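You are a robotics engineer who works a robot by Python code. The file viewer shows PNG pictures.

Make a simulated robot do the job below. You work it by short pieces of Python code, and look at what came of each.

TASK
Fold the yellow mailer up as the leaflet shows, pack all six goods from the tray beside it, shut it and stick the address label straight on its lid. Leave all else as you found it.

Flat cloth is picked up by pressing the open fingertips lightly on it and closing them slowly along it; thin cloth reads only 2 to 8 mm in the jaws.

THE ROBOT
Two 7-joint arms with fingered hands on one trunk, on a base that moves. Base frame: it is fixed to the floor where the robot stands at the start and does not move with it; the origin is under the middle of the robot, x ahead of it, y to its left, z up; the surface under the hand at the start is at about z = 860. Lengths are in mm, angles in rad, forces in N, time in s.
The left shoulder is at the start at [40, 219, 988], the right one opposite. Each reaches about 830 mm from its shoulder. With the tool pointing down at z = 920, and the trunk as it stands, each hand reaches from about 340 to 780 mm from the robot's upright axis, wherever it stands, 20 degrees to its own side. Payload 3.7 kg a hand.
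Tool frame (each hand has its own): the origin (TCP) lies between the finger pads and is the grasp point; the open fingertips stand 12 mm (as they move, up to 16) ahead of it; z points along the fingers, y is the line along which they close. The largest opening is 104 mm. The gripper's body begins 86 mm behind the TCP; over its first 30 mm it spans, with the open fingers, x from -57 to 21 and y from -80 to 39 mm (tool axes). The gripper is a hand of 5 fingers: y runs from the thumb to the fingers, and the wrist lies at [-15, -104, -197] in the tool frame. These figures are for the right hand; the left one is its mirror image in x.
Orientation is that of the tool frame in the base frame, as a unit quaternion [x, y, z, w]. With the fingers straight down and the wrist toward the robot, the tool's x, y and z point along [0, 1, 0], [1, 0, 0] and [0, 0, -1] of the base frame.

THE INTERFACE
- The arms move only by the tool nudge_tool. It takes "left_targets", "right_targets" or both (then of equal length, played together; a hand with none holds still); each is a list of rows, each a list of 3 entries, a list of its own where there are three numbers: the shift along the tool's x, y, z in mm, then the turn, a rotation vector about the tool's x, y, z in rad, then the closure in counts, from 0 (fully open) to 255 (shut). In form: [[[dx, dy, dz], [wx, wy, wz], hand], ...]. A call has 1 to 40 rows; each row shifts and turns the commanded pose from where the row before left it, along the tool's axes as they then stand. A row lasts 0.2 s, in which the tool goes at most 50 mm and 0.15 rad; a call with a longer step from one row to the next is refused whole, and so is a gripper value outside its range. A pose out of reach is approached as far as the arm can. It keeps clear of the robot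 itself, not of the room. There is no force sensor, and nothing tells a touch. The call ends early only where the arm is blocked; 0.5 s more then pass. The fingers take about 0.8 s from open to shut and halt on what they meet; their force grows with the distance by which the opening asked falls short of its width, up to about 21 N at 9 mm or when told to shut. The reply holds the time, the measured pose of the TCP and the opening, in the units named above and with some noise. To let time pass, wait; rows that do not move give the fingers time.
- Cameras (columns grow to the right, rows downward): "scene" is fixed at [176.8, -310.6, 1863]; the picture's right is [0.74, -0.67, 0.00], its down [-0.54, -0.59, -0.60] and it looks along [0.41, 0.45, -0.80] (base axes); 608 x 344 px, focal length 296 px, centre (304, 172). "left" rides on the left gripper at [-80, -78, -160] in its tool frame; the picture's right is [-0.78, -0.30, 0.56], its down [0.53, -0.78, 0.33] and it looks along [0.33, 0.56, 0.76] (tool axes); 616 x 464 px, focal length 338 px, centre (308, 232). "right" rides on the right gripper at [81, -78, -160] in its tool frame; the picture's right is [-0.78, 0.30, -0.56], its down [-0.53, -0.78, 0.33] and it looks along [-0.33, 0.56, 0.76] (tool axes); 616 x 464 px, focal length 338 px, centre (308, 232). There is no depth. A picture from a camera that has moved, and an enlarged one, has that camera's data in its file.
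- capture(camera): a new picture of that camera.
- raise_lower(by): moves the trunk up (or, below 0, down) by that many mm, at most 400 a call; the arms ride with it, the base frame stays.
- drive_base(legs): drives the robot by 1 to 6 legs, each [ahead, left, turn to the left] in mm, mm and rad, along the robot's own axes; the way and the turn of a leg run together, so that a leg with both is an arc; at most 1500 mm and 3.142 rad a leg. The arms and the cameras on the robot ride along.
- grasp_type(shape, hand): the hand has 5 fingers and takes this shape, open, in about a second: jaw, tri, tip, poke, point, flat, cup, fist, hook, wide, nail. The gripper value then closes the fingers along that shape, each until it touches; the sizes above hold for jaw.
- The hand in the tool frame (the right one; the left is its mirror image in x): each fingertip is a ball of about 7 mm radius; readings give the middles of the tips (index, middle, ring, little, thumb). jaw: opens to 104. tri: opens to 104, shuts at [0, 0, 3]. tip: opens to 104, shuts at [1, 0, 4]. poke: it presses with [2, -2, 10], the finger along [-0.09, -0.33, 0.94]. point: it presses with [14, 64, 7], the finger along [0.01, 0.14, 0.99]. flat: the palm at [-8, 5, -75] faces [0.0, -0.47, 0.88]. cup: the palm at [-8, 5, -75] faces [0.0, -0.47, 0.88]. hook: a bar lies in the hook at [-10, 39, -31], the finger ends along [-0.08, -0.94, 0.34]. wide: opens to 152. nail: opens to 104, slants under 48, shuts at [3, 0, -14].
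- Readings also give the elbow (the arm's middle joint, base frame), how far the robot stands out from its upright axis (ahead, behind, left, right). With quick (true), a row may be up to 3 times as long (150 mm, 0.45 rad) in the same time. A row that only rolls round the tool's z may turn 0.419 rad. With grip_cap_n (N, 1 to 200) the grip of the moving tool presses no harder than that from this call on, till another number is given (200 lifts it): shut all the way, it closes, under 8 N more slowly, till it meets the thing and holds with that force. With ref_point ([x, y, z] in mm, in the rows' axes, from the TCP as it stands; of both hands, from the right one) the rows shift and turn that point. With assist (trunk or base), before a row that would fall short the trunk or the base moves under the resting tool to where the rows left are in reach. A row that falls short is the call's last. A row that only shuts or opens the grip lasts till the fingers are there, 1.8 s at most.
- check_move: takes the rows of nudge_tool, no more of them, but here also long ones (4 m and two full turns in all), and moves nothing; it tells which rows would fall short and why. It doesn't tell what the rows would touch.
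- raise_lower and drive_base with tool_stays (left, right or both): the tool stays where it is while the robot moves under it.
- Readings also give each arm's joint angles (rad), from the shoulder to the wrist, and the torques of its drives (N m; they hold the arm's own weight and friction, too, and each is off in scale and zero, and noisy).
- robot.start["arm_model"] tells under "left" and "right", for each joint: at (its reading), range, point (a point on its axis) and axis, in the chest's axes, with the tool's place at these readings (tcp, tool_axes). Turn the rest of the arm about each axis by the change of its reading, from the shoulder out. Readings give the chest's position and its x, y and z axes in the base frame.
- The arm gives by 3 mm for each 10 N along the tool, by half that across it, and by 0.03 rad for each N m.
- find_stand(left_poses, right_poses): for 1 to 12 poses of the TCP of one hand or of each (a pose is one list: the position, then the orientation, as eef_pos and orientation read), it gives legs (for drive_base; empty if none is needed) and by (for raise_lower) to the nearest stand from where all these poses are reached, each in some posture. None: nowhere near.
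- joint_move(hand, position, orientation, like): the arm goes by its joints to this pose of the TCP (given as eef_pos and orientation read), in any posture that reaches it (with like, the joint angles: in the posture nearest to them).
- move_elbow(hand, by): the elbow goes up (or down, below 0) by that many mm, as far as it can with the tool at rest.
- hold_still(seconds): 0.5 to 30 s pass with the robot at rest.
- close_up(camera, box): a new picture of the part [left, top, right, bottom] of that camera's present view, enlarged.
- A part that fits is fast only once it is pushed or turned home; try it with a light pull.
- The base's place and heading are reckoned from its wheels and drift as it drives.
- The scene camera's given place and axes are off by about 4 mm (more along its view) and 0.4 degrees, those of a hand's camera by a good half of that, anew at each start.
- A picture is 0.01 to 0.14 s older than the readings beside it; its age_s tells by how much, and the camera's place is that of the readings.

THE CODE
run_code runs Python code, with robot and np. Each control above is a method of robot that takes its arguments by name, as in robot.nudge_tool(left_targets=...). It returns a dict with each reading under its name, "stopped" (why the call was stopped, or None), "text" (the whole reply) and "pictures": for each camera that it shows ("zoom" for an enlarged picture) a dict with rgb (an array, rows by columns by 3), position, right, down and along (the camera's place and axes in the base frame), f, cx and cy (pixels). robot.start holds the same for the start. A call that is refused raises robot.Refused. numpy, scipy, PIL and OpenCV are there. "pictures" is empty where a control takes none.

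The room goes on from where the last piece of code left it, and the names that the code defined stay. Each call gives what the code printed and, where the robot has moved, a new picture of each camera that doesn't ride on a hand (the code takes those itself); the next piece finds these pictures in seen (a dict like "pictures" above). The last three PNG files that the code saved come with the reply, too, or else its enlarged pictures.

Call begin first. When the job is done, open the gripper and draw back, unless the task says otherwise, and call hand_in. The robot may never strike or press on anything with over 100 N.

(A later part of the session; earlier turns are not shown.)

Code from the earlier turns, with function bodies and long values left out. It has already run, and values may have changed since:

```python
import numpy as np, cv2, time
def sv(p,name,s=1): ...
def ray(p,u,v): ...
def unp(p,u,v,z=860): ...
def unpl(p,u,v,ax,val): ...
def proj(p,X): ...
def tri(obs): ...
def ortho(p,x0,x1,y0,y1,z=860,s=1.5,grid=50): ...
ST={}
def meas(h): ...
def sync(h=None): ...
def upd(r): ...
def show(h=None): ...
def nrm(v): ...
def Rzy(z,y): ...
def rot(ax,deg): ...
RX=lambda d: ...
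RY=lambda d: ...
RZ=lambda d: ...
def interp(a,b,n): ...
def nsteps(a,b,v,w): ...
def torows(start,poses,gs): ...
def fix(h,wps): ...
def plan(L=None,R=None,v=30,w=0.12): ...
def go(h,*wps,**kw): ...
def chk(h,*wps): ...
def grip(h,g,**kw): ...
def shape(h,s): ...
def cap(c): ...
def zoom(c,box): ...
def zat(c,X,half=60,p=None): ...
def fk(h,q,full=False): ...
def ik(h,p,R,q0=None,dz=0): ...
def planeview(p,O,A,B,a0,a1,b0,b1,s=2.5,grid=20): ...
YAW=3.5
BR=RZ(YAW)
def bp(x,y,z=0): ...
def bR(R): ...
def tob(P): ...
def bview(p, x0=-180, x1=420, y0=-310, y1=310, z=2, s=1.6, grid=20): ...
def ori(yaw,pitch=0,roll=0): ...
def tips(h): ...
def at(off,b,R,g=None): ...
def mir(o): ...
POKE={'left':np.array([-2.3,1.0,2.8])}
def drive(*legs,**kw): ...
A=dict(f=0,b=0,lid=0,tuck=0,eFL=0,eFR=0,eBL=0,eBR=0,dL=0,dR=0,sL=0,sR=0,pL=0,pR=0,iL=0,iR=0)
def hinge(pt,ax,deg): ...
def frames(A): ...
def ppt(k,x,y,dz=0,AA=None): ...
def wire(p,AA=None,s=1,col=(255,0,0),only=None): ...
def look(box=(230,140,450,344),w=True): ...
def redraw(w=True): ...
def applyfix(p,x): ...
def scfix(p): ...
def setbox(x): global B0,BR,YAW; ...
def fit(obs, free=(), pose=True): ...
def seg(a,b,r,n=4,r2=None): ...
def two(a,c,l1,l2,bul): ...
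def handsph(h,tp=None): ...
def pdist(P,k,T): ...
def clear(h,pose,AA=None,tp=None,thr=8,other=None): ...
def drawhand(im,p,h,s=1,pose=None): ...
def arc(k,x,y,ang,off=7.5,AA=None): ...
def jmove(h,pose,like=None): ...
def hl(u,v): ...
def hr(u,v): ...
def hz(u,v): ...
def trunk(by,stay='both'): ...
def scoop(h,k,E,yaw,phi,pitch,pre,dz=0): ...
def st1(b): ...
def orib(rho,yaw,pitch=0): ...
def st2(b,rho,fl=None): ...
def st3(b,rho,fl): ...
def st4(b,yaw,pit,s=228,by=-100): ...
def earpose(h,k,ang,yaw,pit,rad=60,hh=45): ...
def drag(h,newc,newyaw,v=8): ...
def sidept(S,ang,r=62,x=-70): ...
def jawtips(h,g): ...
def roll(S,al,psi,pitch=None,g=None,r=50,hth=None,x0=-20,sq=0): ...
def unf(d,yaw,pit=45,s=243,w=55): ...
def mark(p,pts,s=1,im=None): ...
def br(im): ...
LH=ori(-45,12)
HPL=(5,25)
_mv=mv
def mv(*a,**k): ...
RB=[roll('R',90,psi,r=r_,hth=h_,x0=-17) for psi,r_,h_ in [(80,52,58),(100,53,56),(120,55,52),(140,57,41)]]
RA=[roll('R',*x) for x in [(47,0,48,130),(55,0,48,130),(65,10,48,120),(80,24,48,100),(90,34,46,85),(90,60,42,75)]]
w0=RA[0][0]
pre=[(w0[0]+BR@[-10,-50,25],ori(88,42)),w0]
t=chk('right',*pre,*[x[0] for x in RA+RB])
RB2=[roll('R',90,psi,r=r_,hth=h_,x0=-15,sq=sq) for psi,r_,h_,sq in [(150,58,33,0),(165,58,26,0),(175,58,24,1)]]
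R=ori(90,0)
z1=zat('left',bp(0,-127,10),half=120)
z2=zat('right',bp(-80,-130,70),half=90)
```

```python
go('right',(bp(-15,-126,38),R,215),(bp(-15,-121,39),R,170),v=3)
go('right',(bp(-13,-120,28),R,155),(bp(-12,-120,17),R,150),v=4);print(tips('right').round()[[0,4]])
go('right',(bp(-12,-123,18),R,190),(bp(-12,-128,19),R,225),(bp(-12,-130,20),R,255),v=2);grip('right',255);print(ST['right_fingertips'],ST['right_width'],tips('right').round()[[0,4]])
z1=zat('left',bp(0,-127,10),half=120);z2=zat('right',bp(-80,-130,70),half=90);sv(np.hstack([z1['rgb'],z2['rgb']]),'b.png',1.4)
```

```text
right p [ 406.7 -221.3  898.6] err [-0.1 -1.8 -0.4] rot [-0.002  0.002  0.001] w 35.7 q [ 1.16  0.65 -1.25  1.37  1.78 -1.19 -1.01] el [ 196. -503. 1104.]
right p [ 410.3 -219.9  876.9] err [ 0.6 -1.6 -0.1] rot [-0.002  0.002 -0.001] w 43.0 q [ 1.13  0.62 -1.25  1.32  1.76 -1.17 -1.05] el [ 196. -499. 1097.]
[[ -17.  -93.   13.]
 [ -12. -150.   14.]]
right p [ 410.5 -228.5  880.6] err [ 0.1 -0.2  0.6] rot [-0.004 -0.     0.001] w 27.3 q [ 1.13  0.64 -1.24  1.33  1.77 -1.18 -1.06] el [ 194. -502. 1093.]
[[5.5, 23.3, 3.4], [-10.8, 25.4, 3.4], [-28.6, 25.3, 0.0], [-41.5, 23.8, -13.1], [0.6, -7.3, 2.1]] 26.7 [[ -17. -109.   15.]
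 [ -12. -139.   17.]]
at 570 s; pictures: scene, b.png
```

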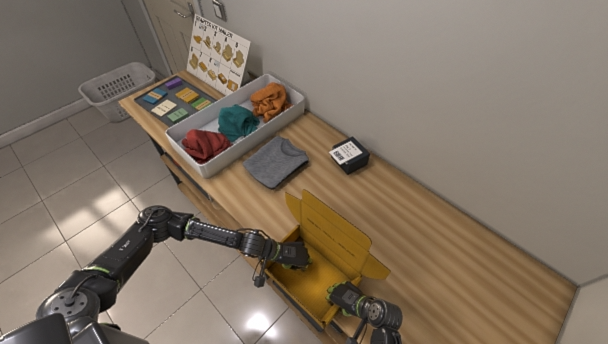

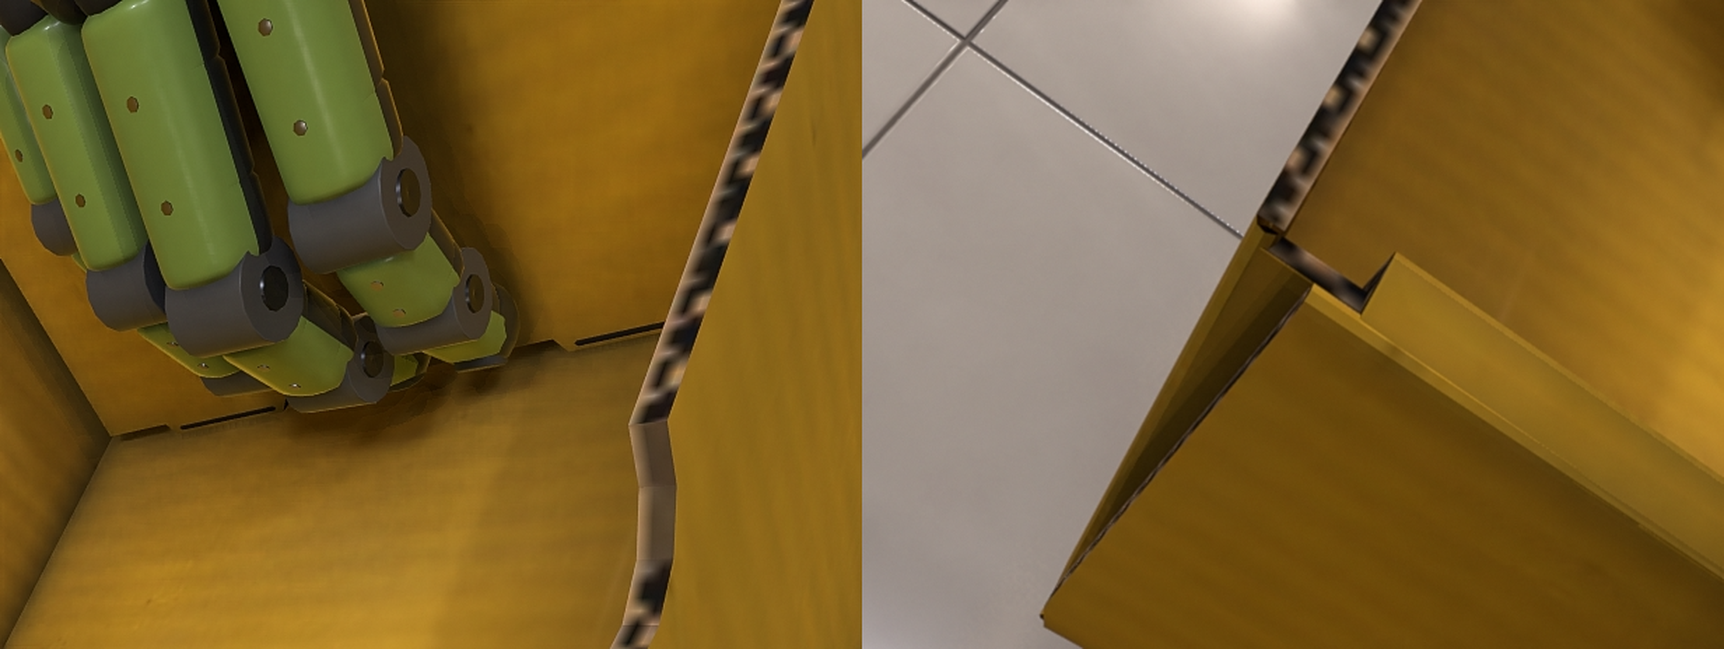

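```python
ims=[]
for pit,z_,y_ in [(6,22,-131),(12,23,-132)]:
    go('right',(bp(-12,y_,z_),ori(90,pit),255),v=1.5,w=0.03);grip('right',255);print(ST['right_width'],tips('right').round()[[0,1,4]])
    ims.append(zat('left',bp(0,-127,10),half=120)['rgb'])
sv(np.hstack(ims),'b.png',1.4)
```

```text
right p [ 410.1 -233.3  879. ] err [-0.3 -4.  -3. ] rot [-0.009  0.005 -0.003] w 24.0 q [ 1.09  0.67 -1.21  1.3   1.87 -1.16 -1.17] el [ 185. -510. 1089.]
22.8 [[ -19. -113.   19.]
 [  -2. -111.   19.]
 [ -13. -140.   18.]]
right p [ 409.9 -233.5  879.5] err [-0.6 -3.2 -3.5] rot [-0.015  0.002  0.007] w 19.4 q [ 1.04  0.68 -1.15  1.27  1.96 -1.16 -1.26] el [ 180. -513. 1079.]
19.4 [[ -20. -113.   20.]
 [  -2. -114.   21.]
 [ -13. -140.   16.]]
at 573 s; pictures: scene, b.png
```

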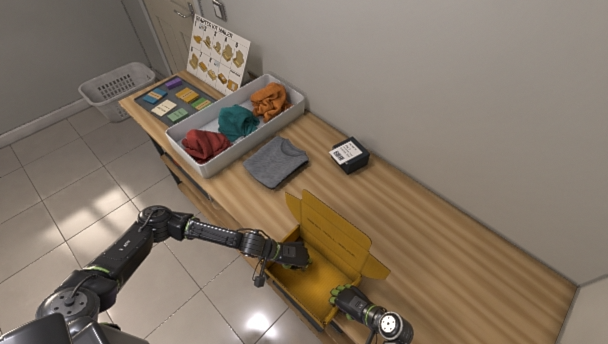

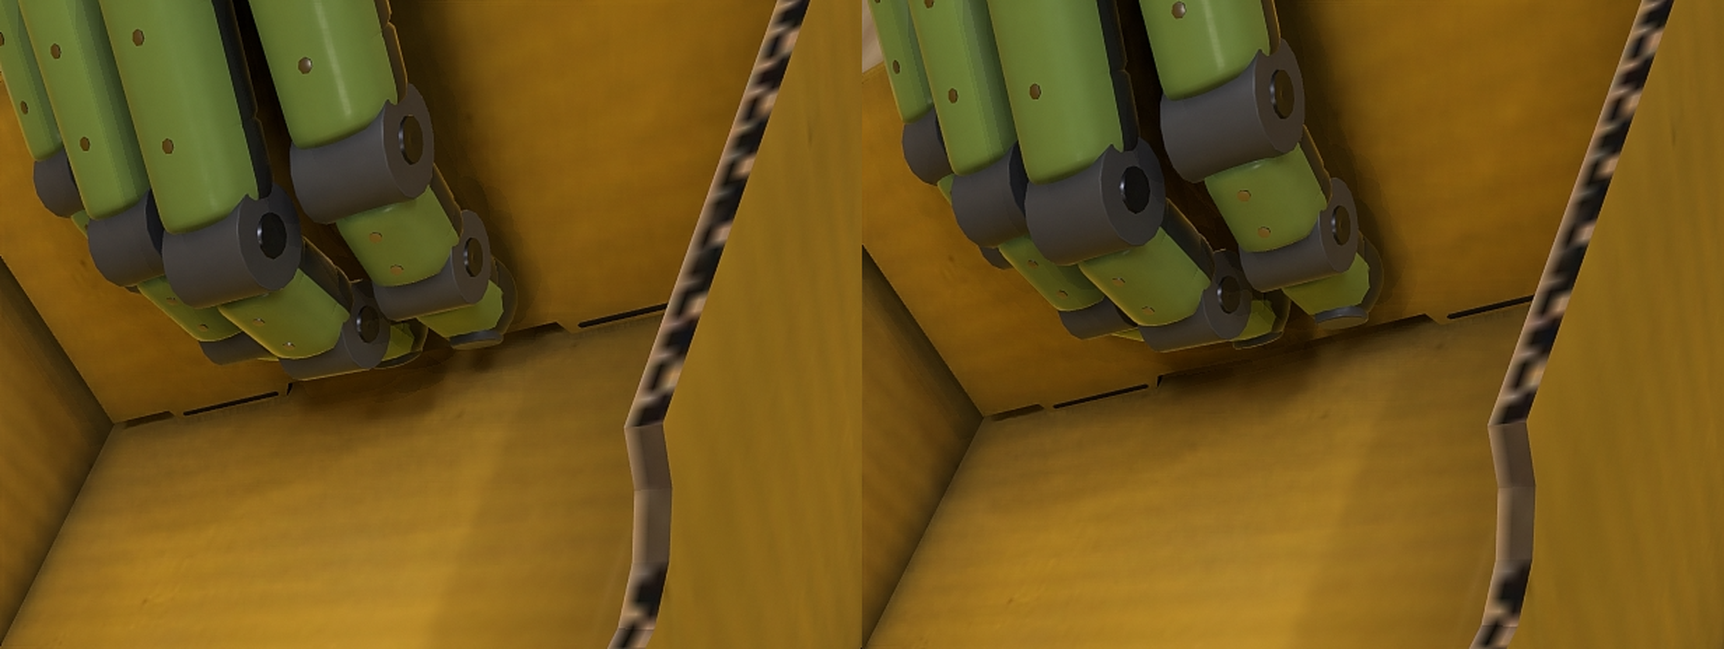

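```python
ims=[]
for pit,z_,y_ in [(14,24,-138),(19,25,-142)]:
    go('right',(bp(-12,y_,z_),ori(90,pit),255),v=1.5,w=0.03);grip('right',255);print(ST['right_width'],tips('right').round()[[0,1,4]])
    ims.append(zat('left',bp(0,-127,10),half=120)['rgb'])
sv(np.hstack(ims),'b.png',1.4)
```

```text
right p [ 411.  -237.3  881. ] err [ 0.1 -1.  -3. ] rot [-0.014  0.     0.011] w 19.3 q [ 1.02  0.69 -1.12  1.25  1.99 -1.18 -1.31] el [ 176. -516. 1079.]
17.7 [[ -20. -118.   22.]
 [  -2. -118.   22.]
 [ -13. -145.   17.]]
right p [ 410.9 -240.   880.6] err [-0.2  0.3 -4.4] rot [-0.034  0.001  0.022] w 15.9 q [ 0.99  0.69 -1.08  1.21  2.05 -1.2  -1.39] el [ 169. -517. 1071.]
15.8 [[ -18. -123.   23.]
 [  -2. -122.   23.]
 [ -13. -148.   16.]]
at 577 s; pictures: scene, b.png
```

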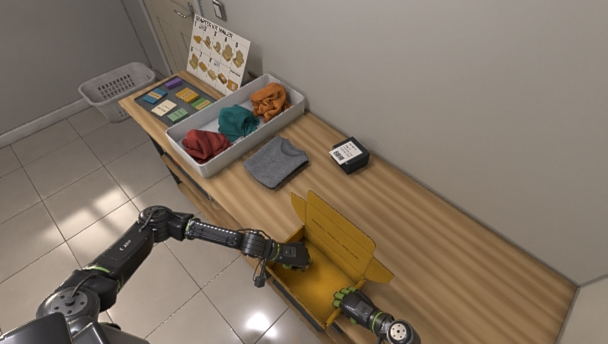

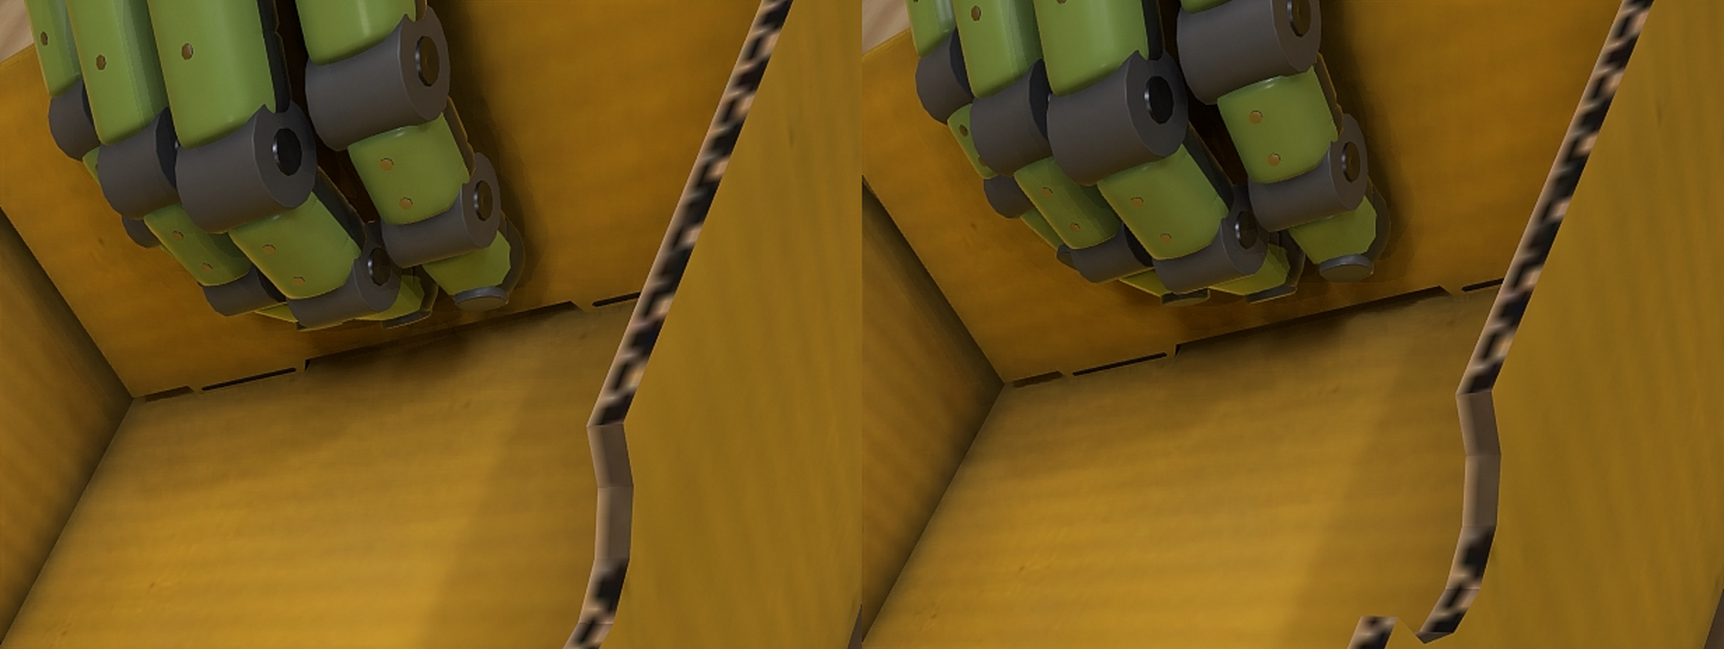

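```python
go('right',(bp(-12,-137,21),ori(90,12),215),v=2,w=0.04)
go('right',(bp(-12,-135,20),ori(90,2),195),v=2,w=0.04);print(ST['right_width'],tips('right').round()[[0,1,4]])
look((230,150,450,344));sv(zat('left',bp(0,-127,10),half=120),'b.png',1.4)
```

```text
right p [ 412.8 -238.8  882.2] err [ 2.  -3.5  1.2] rot [ 0.001 -0.002 -0.001] w 12.5 q [ 1.03  0.69 -1.12  1.26  1.96 -1.17 -1.28] el [ 178. -516. 1076.]
right p [ 411.9 -236.1  880.2] err [ 1.2 -2.8  0.2] rot [ 0.003 -0.003 -0.003] w 20.5 q [ 1.12  0.67 -1.24  1.32  1.83 -1.16 -1.12] el [ 191. -511. 1099.]
20.5 [[ -17. -121.   19.]
 [  -0. -121.   19.]
 [ -11. -149.   18.]]
at 580 s; pictures: scene, h.png, a.png, b.png
```

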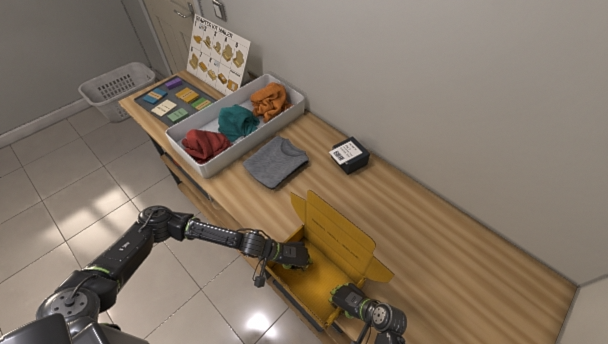

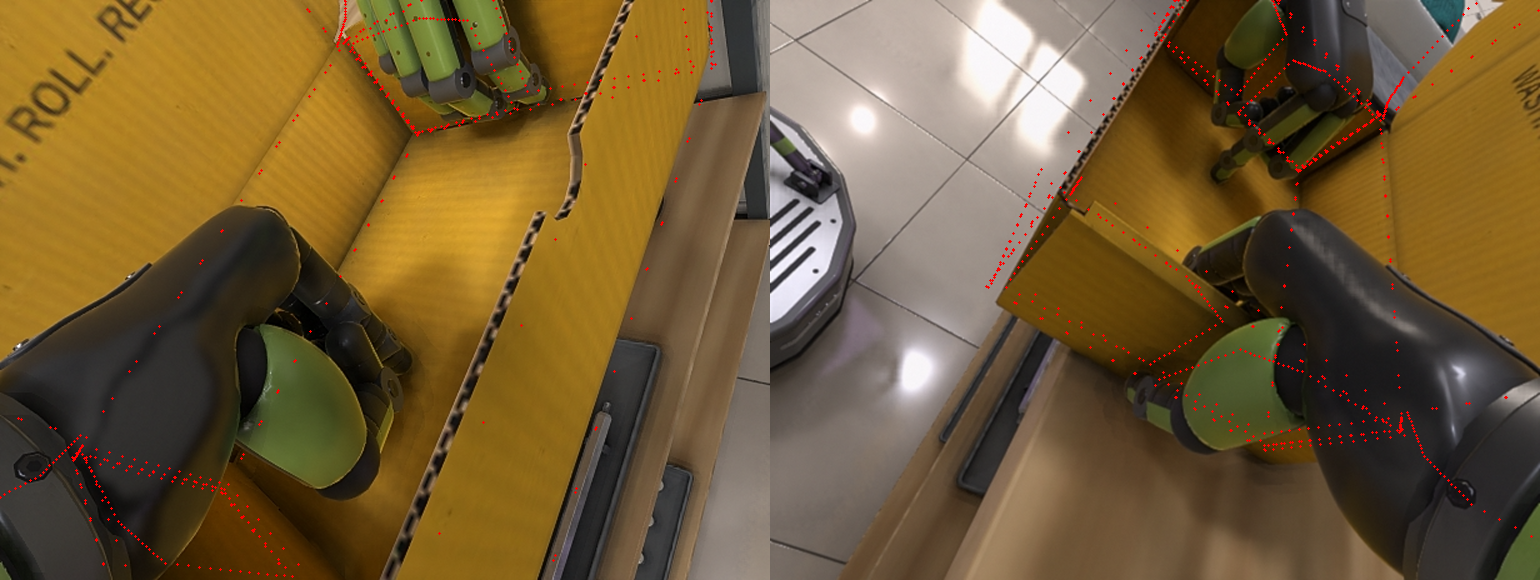

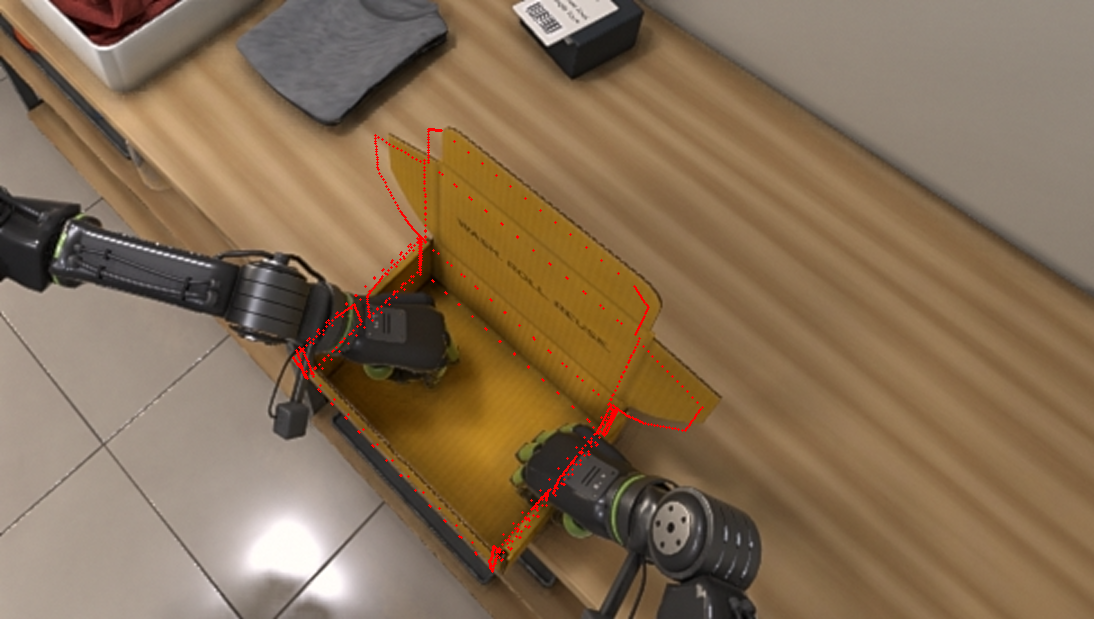

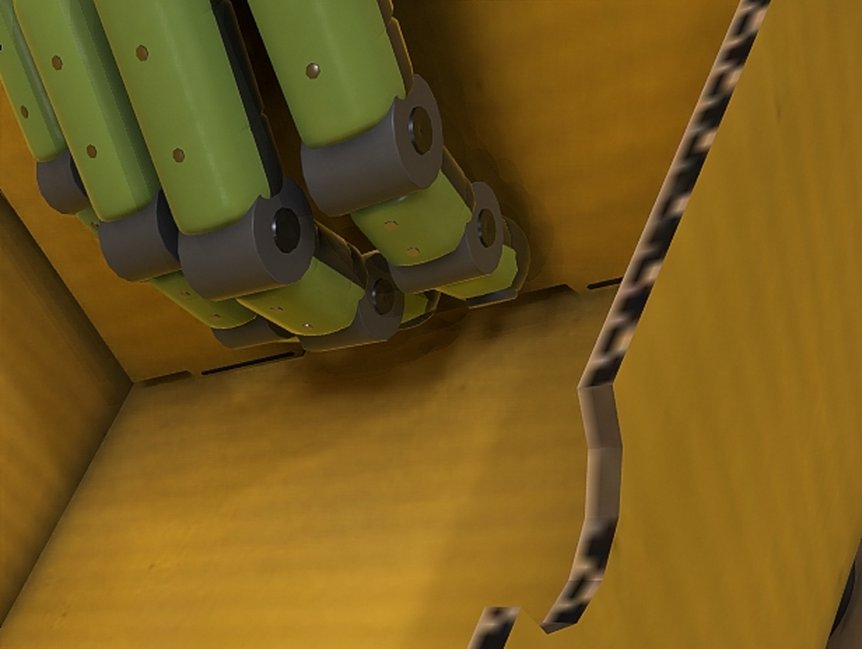

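```python
A['f']=84;A['b']=90
fit([hr(997,301)+('base',-87.5,-135),hr(1302,183)+('base',86,125),hl(426,131)+('base',85,-121),hz(433,279)+('base',85,125),hz(431,240)+('b',165.5,131),hz(389,133)+('dL',303,192)],free=['lid'])
print(tips('right').round()[[0,1,4]],tob(meas('right')[0]))
c=tips('right')[[0,4],1].mean()
go('right',(bp(-14,c,20),ori(90,2),180),(bp(-14,c,20),ori(90,-12),180),v=3,w=0.06)
ims=[]
go('right',(bp(-14,c-1,20),ori(90,-12),255),v=2);grip('right',255);print(ST['right_width'],tips('right').round()[[0,1,4]])
for pit,z_ in [(-4,22),(5,24)]:
    go('right',(bp(-14,c-2,z_),ori(90,pit),255),v=1.5,w=0.03);grip('right',255);print(ST['right_width'],tips('right').round()[[0,1,4]])
    ims.append(zat('left',bp(0,-127,10),half=120)['rgb'])
sv(np.hstack(ims),'b.png',1.4)
```

```text
fit [ 421.1 -103.8] 2.33 {'lid': np.float64(-0.0)} res [-7.6  0.2  1.5  3.3 -9.3  5.1  1.  -3.   0.7 -1.4  0.3  0.4]
[[ -21. -115.   19.]
 [  -4. -115.   19.]
 [ -14. -143.   18.]] [ -14.611 -131.85    20.2  ]
right p [ 412.6 -233.1  880.5] err [0.2 0.2 0.5] rot [ 0.003 -0.002 -0.002] w 31.2 q [ 1.23  0.6  -1.36  1.36  1.62 -1.23 -0.88] el [ 208. -492. 1115.]
right p [ 412.5 -233.4  880.7] err [0.1 0.9 0.7] rot [ 0.003 -0.002 -0.002] w 19.5 q [ 1.23  0.6  -1.36  1.36  1.62 -1.23 -0.88] el [ 208. -492. 1115.]
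14.6 [[ -20. -123.   15.]
 [  -4. -123.   14.]
 [ -14. -142.   19.]]
right p [ 412.6 -235.7  879.3] err [ 0.1 -0.4 -2.7] rot [-0.002  0.001  0.001] w 10.1 q [ 1.17  0.65 -1.29  1.35  1.72 -1.19 -0.99] el [ 196. -502. 1105.]
8.9 [[ -19. -122.   16.]
 [  -3. -122.   17.]
 [ -14. -141.   19.]]
right p [ 412.3 -237.2  881.6] err [-0.2 -1.9 -2.4] rot [-0.001  0.004  0.006] w 9.4 q [ 1.09  0.68 -1.2   1.31  1.85 -1.16 -1.14] el [ 181. -515. 1093.]
9.4 [[ -19. -123.   19.]
 [  -3. -122.   20.]
 [ -14. -142.   19.]]
at 588 s; pictures: scene, b.png
```

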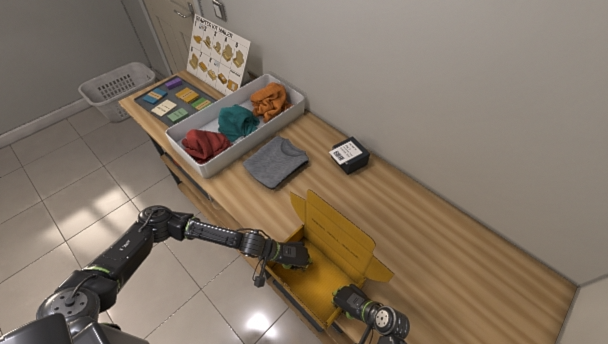

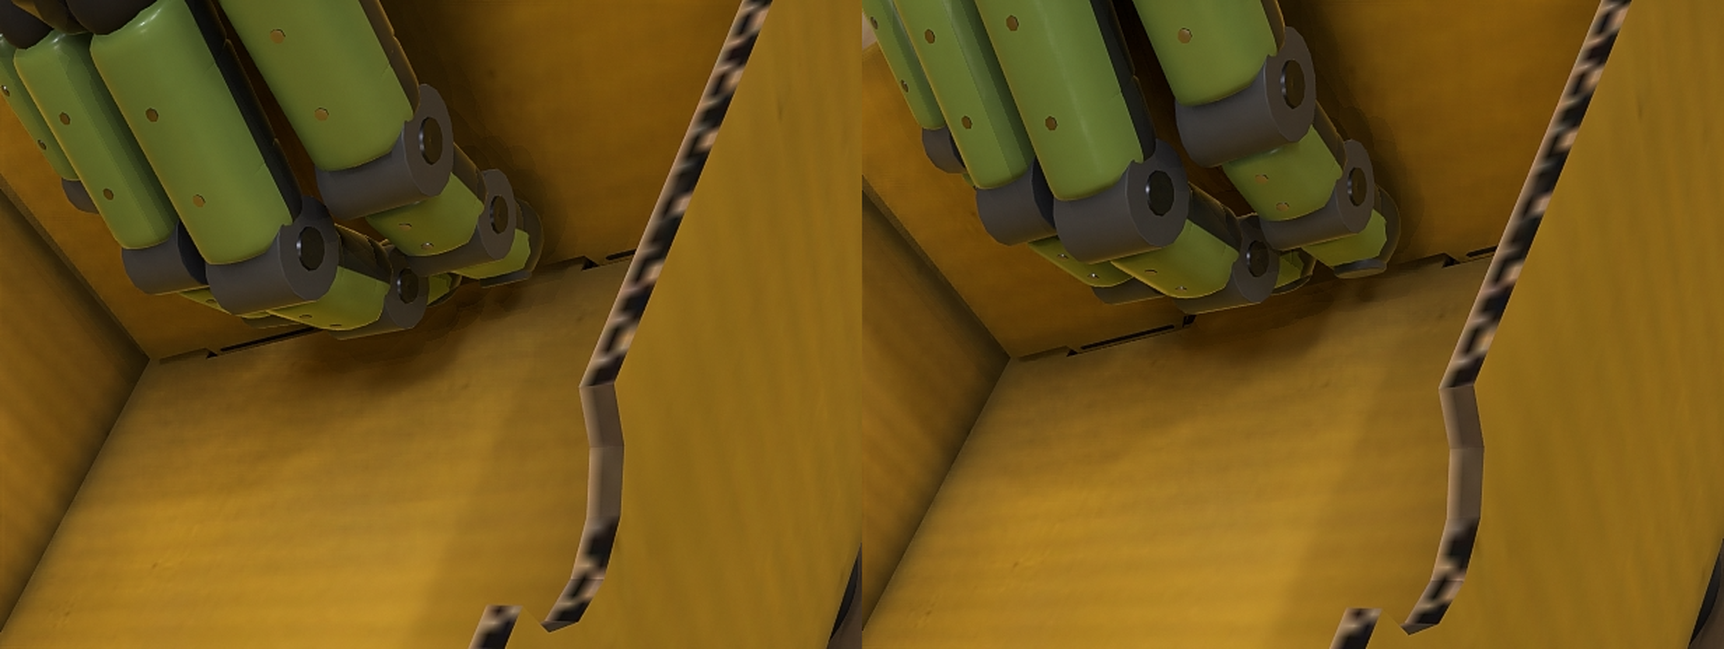

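```python
R=ori(90,-2);go('right',(bp(-14,-132,18),R,255),v=1.5,w=0.03,grip_cap_n=9)
LS=ori(-20,35)
print(clear('left',at(POKE['left'],(-52,-129,91),LS),other=meas('right')))
go('left',at(POKE['left'],HPL+(60,),LH),at(POKE['left'],(-30,25,130),LH),at(POKE['left'],(-75,-60,125),LS),at(POKE['left'],(-68,-129,108),LS),v=22)
go('left',at(POKE['left'],(-52,-130,98),LS),v=5);print(ST['left_fingertips'][0],tips('left')[0])
z1=zat('left',bp(-70,-130,85),half=60);z2=zat('right',bp(-65,-130,88),half=90)
t=tips('left')[0];pts=[bp(*t),bp(t[0],t[1],82),bp(-84,-125.5,82),bp(-84,-134.5,82)]
sv(np.hstack([mark(z1,pts,1.4),mark(z2,pts,1.4)]),'b.png')
```

```text
right p [ 412.8 -236.4  879.3] err [ 0.3 -0.2  1.3] rot [ 0.005 -0.003  0.001] w 8.0 q [ 1.17  0.66 -1.29  1.34  1.78 -1.17 -1.04] el [ 196. -507. 1101.]
eFR:f05 sR:f03 pR:f01 iR:f01 hand:f0-palm14
left p [ 349.7 -232.5  967.6] err [-1.6 -1.1 -0.9] rot [0.006 0.001 0.002] w 0.1 q [ 0.87  0.12 -1.4   1.94 -0.26 -1.42  1.21] el [ 160.  125. 1000.]
left p [ 366.2 -232.6  958.4] err [-1.1 -0.9 -0.1] rot [0.006 0.001 0.002] w 0.1 q [ 0.88  0.12 -1.4   1.88 -0.25 -1.35  1.23] el [ 161.  130. 1004.]
[-3.4, -0.7, 3.0] [ -60.21  -130.066   95.52 ]
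at 594 s; pictures: scene, b.png
```

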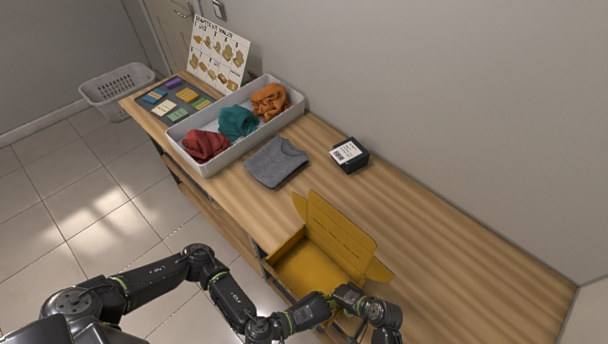

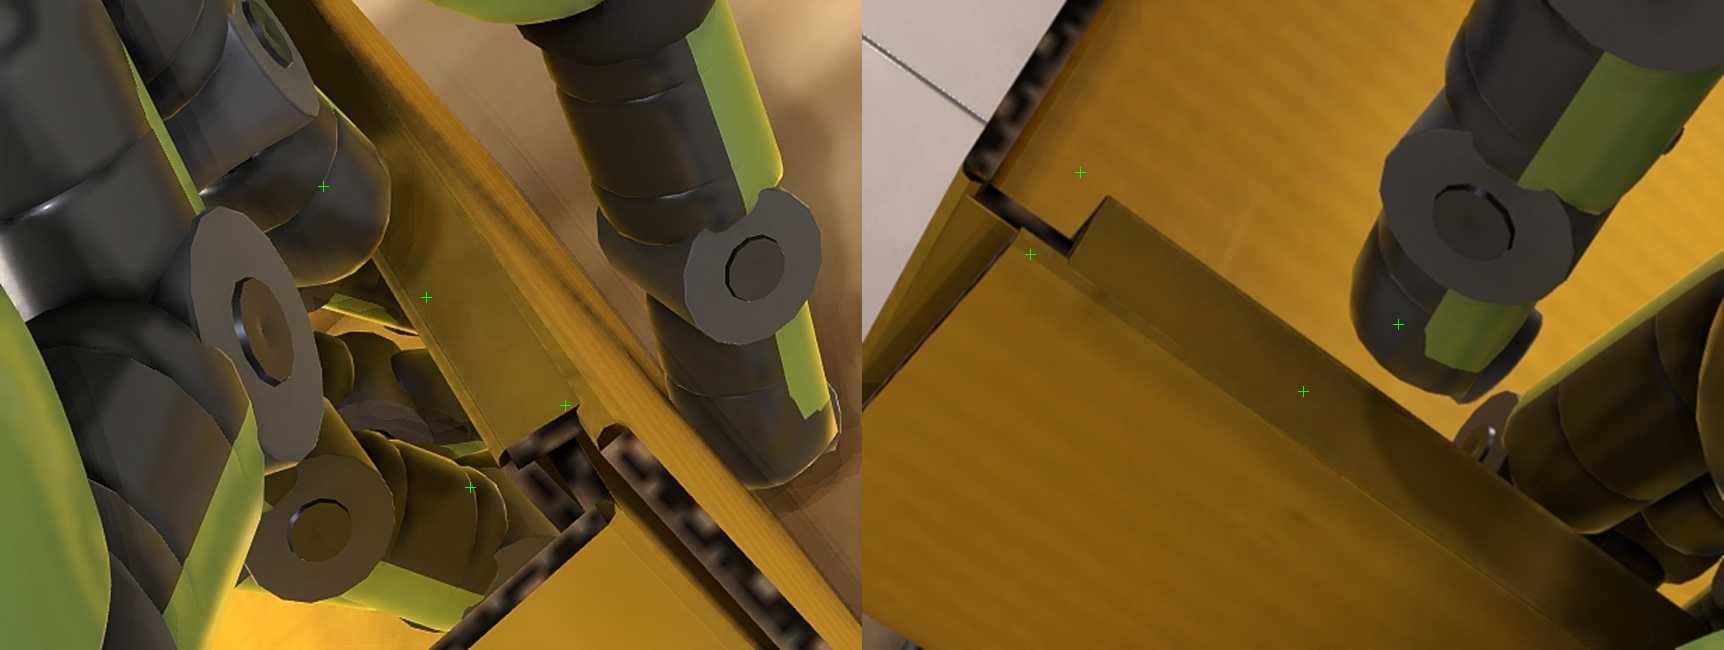

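```python
ims=[]
for z_ in (88,79):
    go('left',at(POKE['left'],(-46,-130,z_),LS),v=2);print(ST['left_fingertips'][0],tips('left')[0])
    ims.append(zat('left',bp(-70,-130,85),half=50)['rgb'])
go('right',(bp(-14,-132,19),R,232),(bp(-14,-132,19),R,215),v=2);go('left',at(POKE['left'],(-46,-130,77),LS),v=2);print(tips('left')[0],tips('right')[[0,4]].round(1).tolist())
ims.append(zat('left',bp(-70,-130,85),half=50)['rgb'])
sv(np.hstack(ims),'b.png')
```

```text
left p [ 372.4 -231.5  949.1] err [-0.9 -0.   0.6] rot [0.002 0.    0.001] w 0.1 q [ 0.87  0.13 -1.41  1.85 -0.27 -1.32  1.24] el [ 160.  131. 1000.]
[-1.4, 0.1, 2.6] [ -52.891 -127.497   87.024]
left p [ 371.  -232.5  948.3] err [-2.3 -1.   8.8] rot [-0.005 -0.01  -0.005] w 0.1 q [ 0.86  0.13 -1.41  1.85 -0.29 -1.3   1.25] el [154. 132. 998.]
[-2.5, 2.4, 2.7] [ -52.895 -130.16    87.508]
right p [ 412.9 -237.3  878.6] err [ 0.4 -1.1 -0.4] rot [ 0.003 -0.001  0.001] w 18.0 q [ 1.16  0.66 -1.29  1.33  1.78 -1.16 -1.04] el [ 196. -507. 1102.]
left p [ 370.9 -232.7  947.8] err [-2.4 -1.2 10.3] rot [-0.006 -0.011  0.   ] w 0.1 q [ 0.86  0.13 -1.41  1.85 -0.29 -1.3   1.25] el [156. 131. 998.]
[ -52.312 -130.482   85.899] [[-19.8, -118.2, 14.5], [-13.5, -149.0, 17.2]]
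at 599 s; pictures: scene, b.png
```

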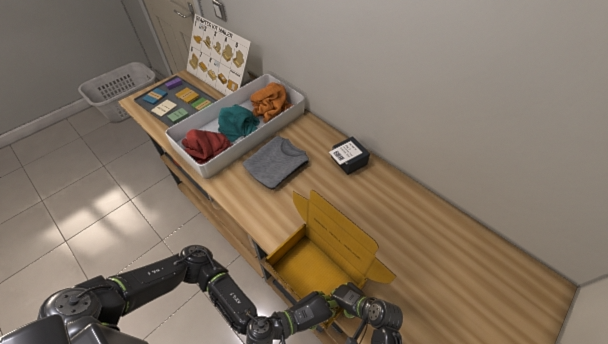

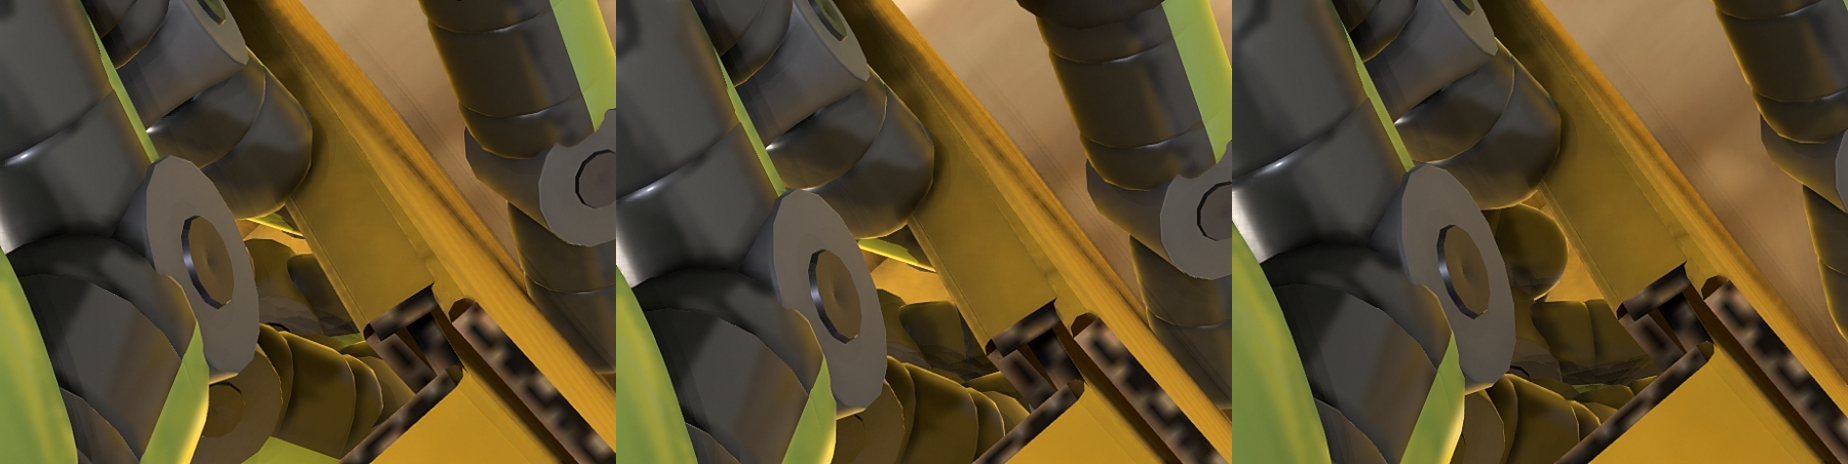

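```python
go('left',at(POKE['left'],(-45,-129.5,73),LS),v=2);print(tips('left')[0])
ims=[zat('left',bp(-70,-130,85),half=50)['rgb']]
go('right',(bp(-14,-132,19),R,170),v=2,grip_cap_n=200)
go('left',at(POKE['left'],(-46,-130,100),LS),v=3)
go('left',at(POKE['left'],(-68,-129,110),LS),at(POKE['left'],(-75,-60,125),LS),at(POKE['left'],(-30,25,130),LH),at(POKE['left'],HPL+(100,),LH),at(POKE['left'],HPL+(22,),LH),v=25)
go('right',(bp(-14,-130,115),R,150),v=15)
robot.hold_still(seconds=10)
pp=cap('left');ims2=[]
for xx in (40,-25):
    u,v=proj(pp,bp(xx,-126,3));ims2.append(np.clip(zoom('left',[u-25,v-19,u+25,v+19])['rgb']*1.4,0,255).astype(np.uint8))
sv(np.hstack(ims+ims2),'b.png');look((230,150,450,344))
```

```text
left p [ 372.8 -232.8  948.3] err [-1.5 -1.9 14.8] rot [-0.012 -0.014 -0.006] w 0.1 q [ 0.86  0.13 -1.41  1.84 -0.3  -1.29  1.26] el [155. 133. 997.]
[ -52.413 -129.853   85.984]
right p [ 412.1 -237.4  879. ] err [-0.4 -1.2  0. ] rot [ 0.003 -0.003  0.001] w 32.6 q [ 1.16  0.66 -1.29  1.33  1.78 -1.16 -1.04] el [ 196. -507. 1102.]
left p [ 373.9 -232.2  960.8] err [ 0.6 -0.7  0.3] rot [0.003 0.002 0.003] w 0.1 q [ 0.89  0.13 -1.4   1.87 -0.24 -1.34  1.22] el [ 163.  132. 1006.]
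left p [421.5 -71.2 885. ] err [ 0.7  1.4 -0.6] rot [-0.002 -0.    -0.003] w 0.1 q [ 1.07  0.6  -1.36  1.7   0.83 -0.73  0.44] el [ 148.  270. 1073.]
right p [ 412.  -235.3  975.5] err [-0.4 -1.1  0.5] rot [ 0.003 -0.001  0.001] w 41.3 q [ 1.31  0.69 -1.24  1.43  1.82 -1.3  -0.9 ] el [ 199. -518. 1145.]
at 619 s; pictures: scene, b.png, h.png, a.png
```

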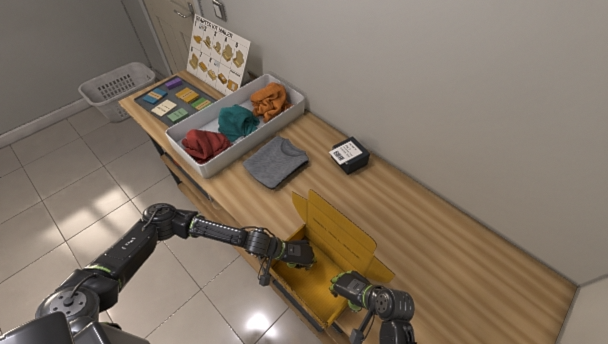

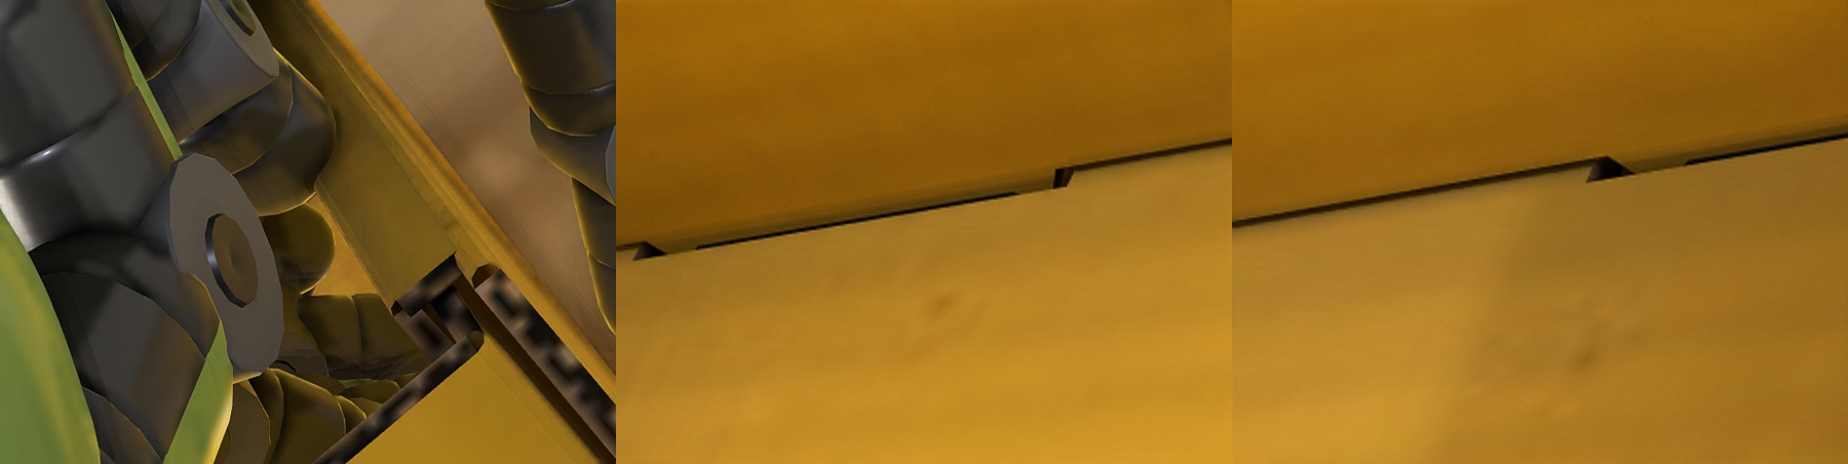

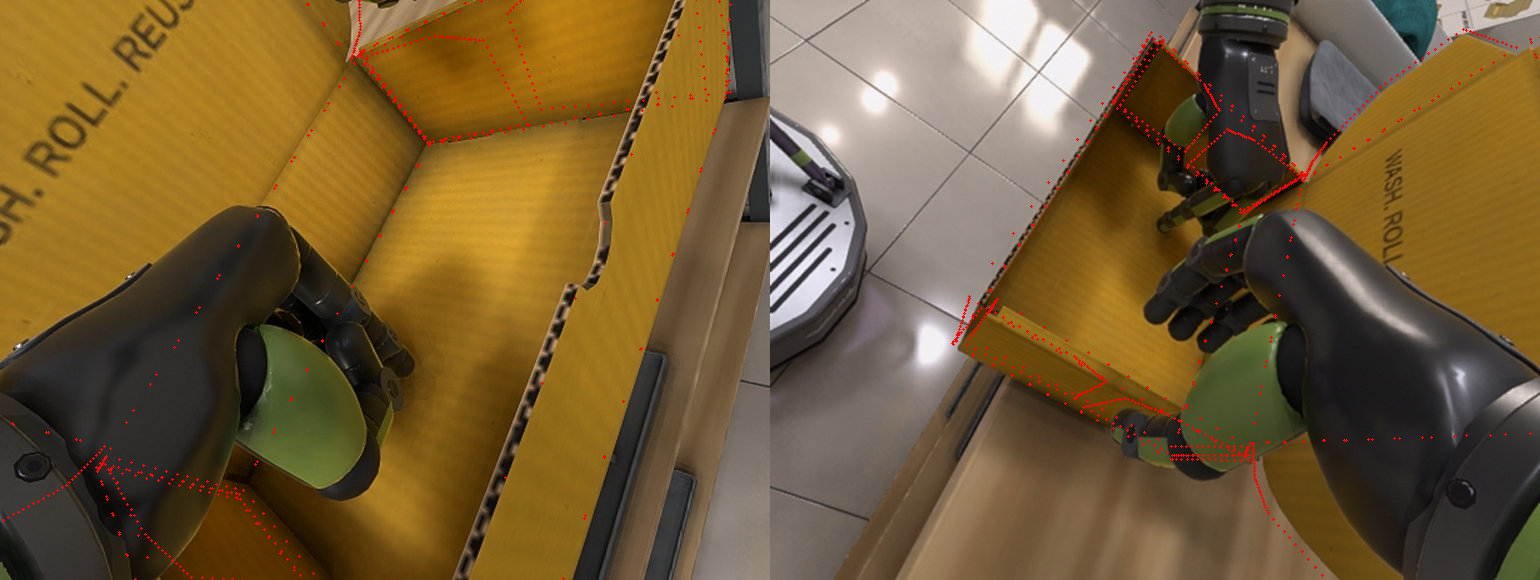

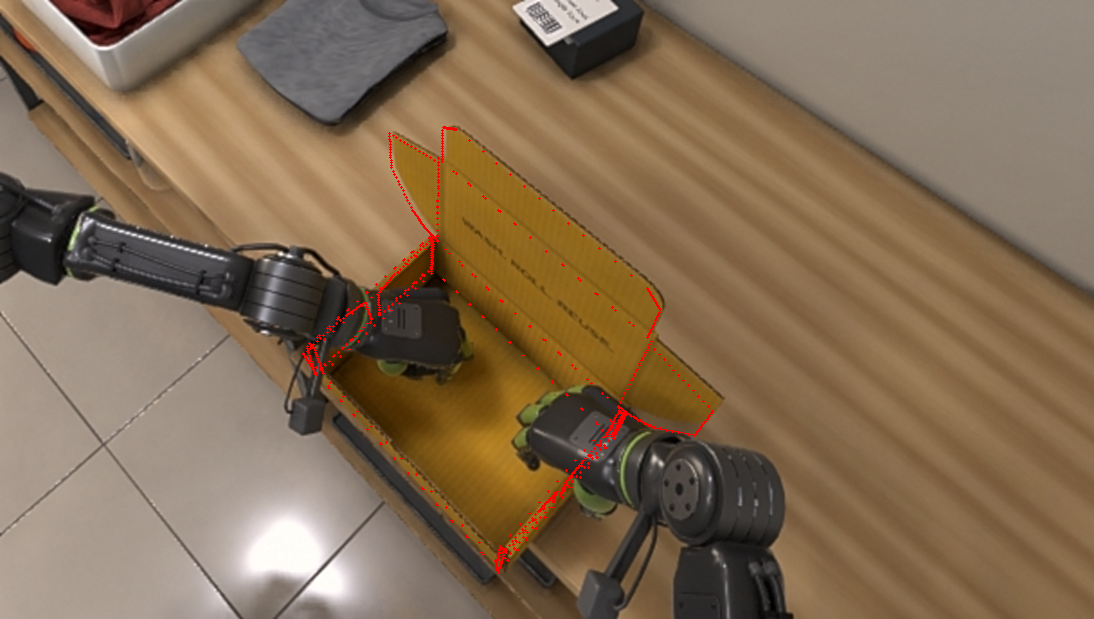

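```python
A.update(sR=90,pR=90,iR=90,pL=90,iL=90,f=86,dR=-4)
go('right',(bp(-60,-170,170),ori(60,20)))
shape('right','poke');POKE['right']=np.array(ST['right_fingertips'][0])
go('left',at(POKE['left'],HPL+(130,),LH),at(POKE['left'],(-70,100,150),ori(-45,30)))
Rl_,Rr_=ori(-40,45),ori(40,45)
def two_(x,z): return dict(L=[at(POKE['left'],(x,105,z),Rl_)],R=[at(POKE['right'],(x,-105,z),Rr_)])
print(clear('left',two_(-99,42)['L'][0]),'|',clear('right',two_(-99,42)['R'][0]))
print(chk('left',two_(-125,120)['L'][0],two_(-125,42)['L'][0])[:100]);print(chk('right',two_(-125,120)['R'][0],two_(-125,42)['R'][0])[:100])
```

```text
right p [ 368.1 -276.2 1029.5] err [ 0.  -0.1 -0.5] rot [-0.003  0.    -0.003] w 41.7 q [ 1.09  1.18 -1.07  1.97  1.79 -0.74 -0.43] el [  84. -623. 1151.]
left p [ 342.8   -1.8 1011.7] err [ 0.4 -1.7  0.5] rot [ 0.001 -0.003 -0.003] w 0.1 q [ 0.98  1.09 -1.16  2.22  0.79 -0.52  0.53] el [  41.  376. 1120.]
f:f2-0 eFL:f22 sL:f2-1 pL:f21 iL:f24 | f:f20 eFR:f21 sR:f2-1 pR:f20 iR:f22
every row is in reach
left fingertips at the last pose, as now bent (base frame): [[286.0, -2.0, 898
every row is in reach
right fingertips at the last pose, as now bent (base frame): [[299.0, -215.0,
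at 625 s; pictures: scene
```

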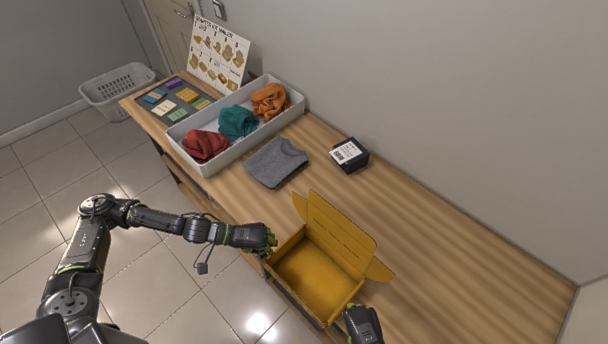

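```python
mv(**two_(-125,125));mv(**two_(-122,56),v=20);mv(**two_(-28,56),v=7);mv(**two_(-55,60),v=15);mv(**two_(-60,150))
setbox([*(bp(71,0)[:2]),YAW])
look((240,140,460,334))
```

```text
left p [284.4   1.1 984.4] err [-2.3 -1.2  0.3] rot [-0.003  0.004 -0.001] w 0.1 q [ 0.18  1.1  -0.69  2.38 -0.11 -0.34  1.04] el [ -58.  371. 1051.]
right p [ 299.6 -219.1  986. ] err [ 1.6 -0.8  0.8] rot [-0.    -0.004  0.002] w 0.0 q [ 0.04  1.06 -0.53  2.4   0.   -0.34  0.89] el [ -21. -615. 1040.]
left p [290.    3.5 913.5] err [ 0.3  1.1 -1.6] rot [-0.003  0.004 -0.001] w 0.1 q [ 0.01  0.95 -0.64  2.2  -0.26 -0.18  1.  ] el [ -82.  347. 1008.]
right p [ 300.5 -219.7  917.7] err [-0.5 -1.5  1.5] rot [-0.    -0.004  0.002] w 0.0 q [-0.09  0.93 -0.53  2.23 -0.12 -0.18  0.83] el [ -45. -590. 1004.]
left p [381.8   6.1 915.1] err [-1.8 -0.1  0. ] rot [-0.003  0.004 -0.001] w 0.1 q [ 0.43  0.89 -0.89  1.92 -0.09 -0.12  0.99] el [   0.  335. 1014.]
right p [ 395.5 -216.4  916.7] err [ 0.5 -2.   0.5] rot [-0.    -0.003  0.005] w 0.0 q [ 0.35  0.9  -0.8   1.94  0.04 -0.13  0.83] el [  39. -579. 1010.]
left p [356.4   4.9 919.3] err [-0.2 -0.2  0.2] rot [-0.003  0.003  0.001] w 0.1 q [ 0.33  0.92 -0.82  2.02 -0.12 -0.15  0.98] el [ -21.  342. 1016.]
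right p [ 369.5 -217.1  919.9] err [ 1.5 -1.6 -0.3] rot [-0.    -0.004  0.002] w 0.0 q [ 0.24  0.92 -0.72  2.04  0.01 -0.16  0.83] el [  20. -586. 1009.]
left p [ 351.4    6.2 1005.3] err [-0.2  1.3 -3.8] rot [-0.003  0.003  0.001] w 0.1 q [ 0.61  1.08 -0.95  2.21  0.07 -0.32  1.04] el [   1.  374. 1075.]
right p [ 362.  -214.7 1008.6] err [-1.   1.  -1.6] rot [-0.002 -0.003  0.002] w 0.0 q [ 0.47  1.08 -0.79  2.25  0.16 -0.35  0.91] el [  44. -610. 1063.]
at 634 s; pictures: scene, h.png, a.png
```

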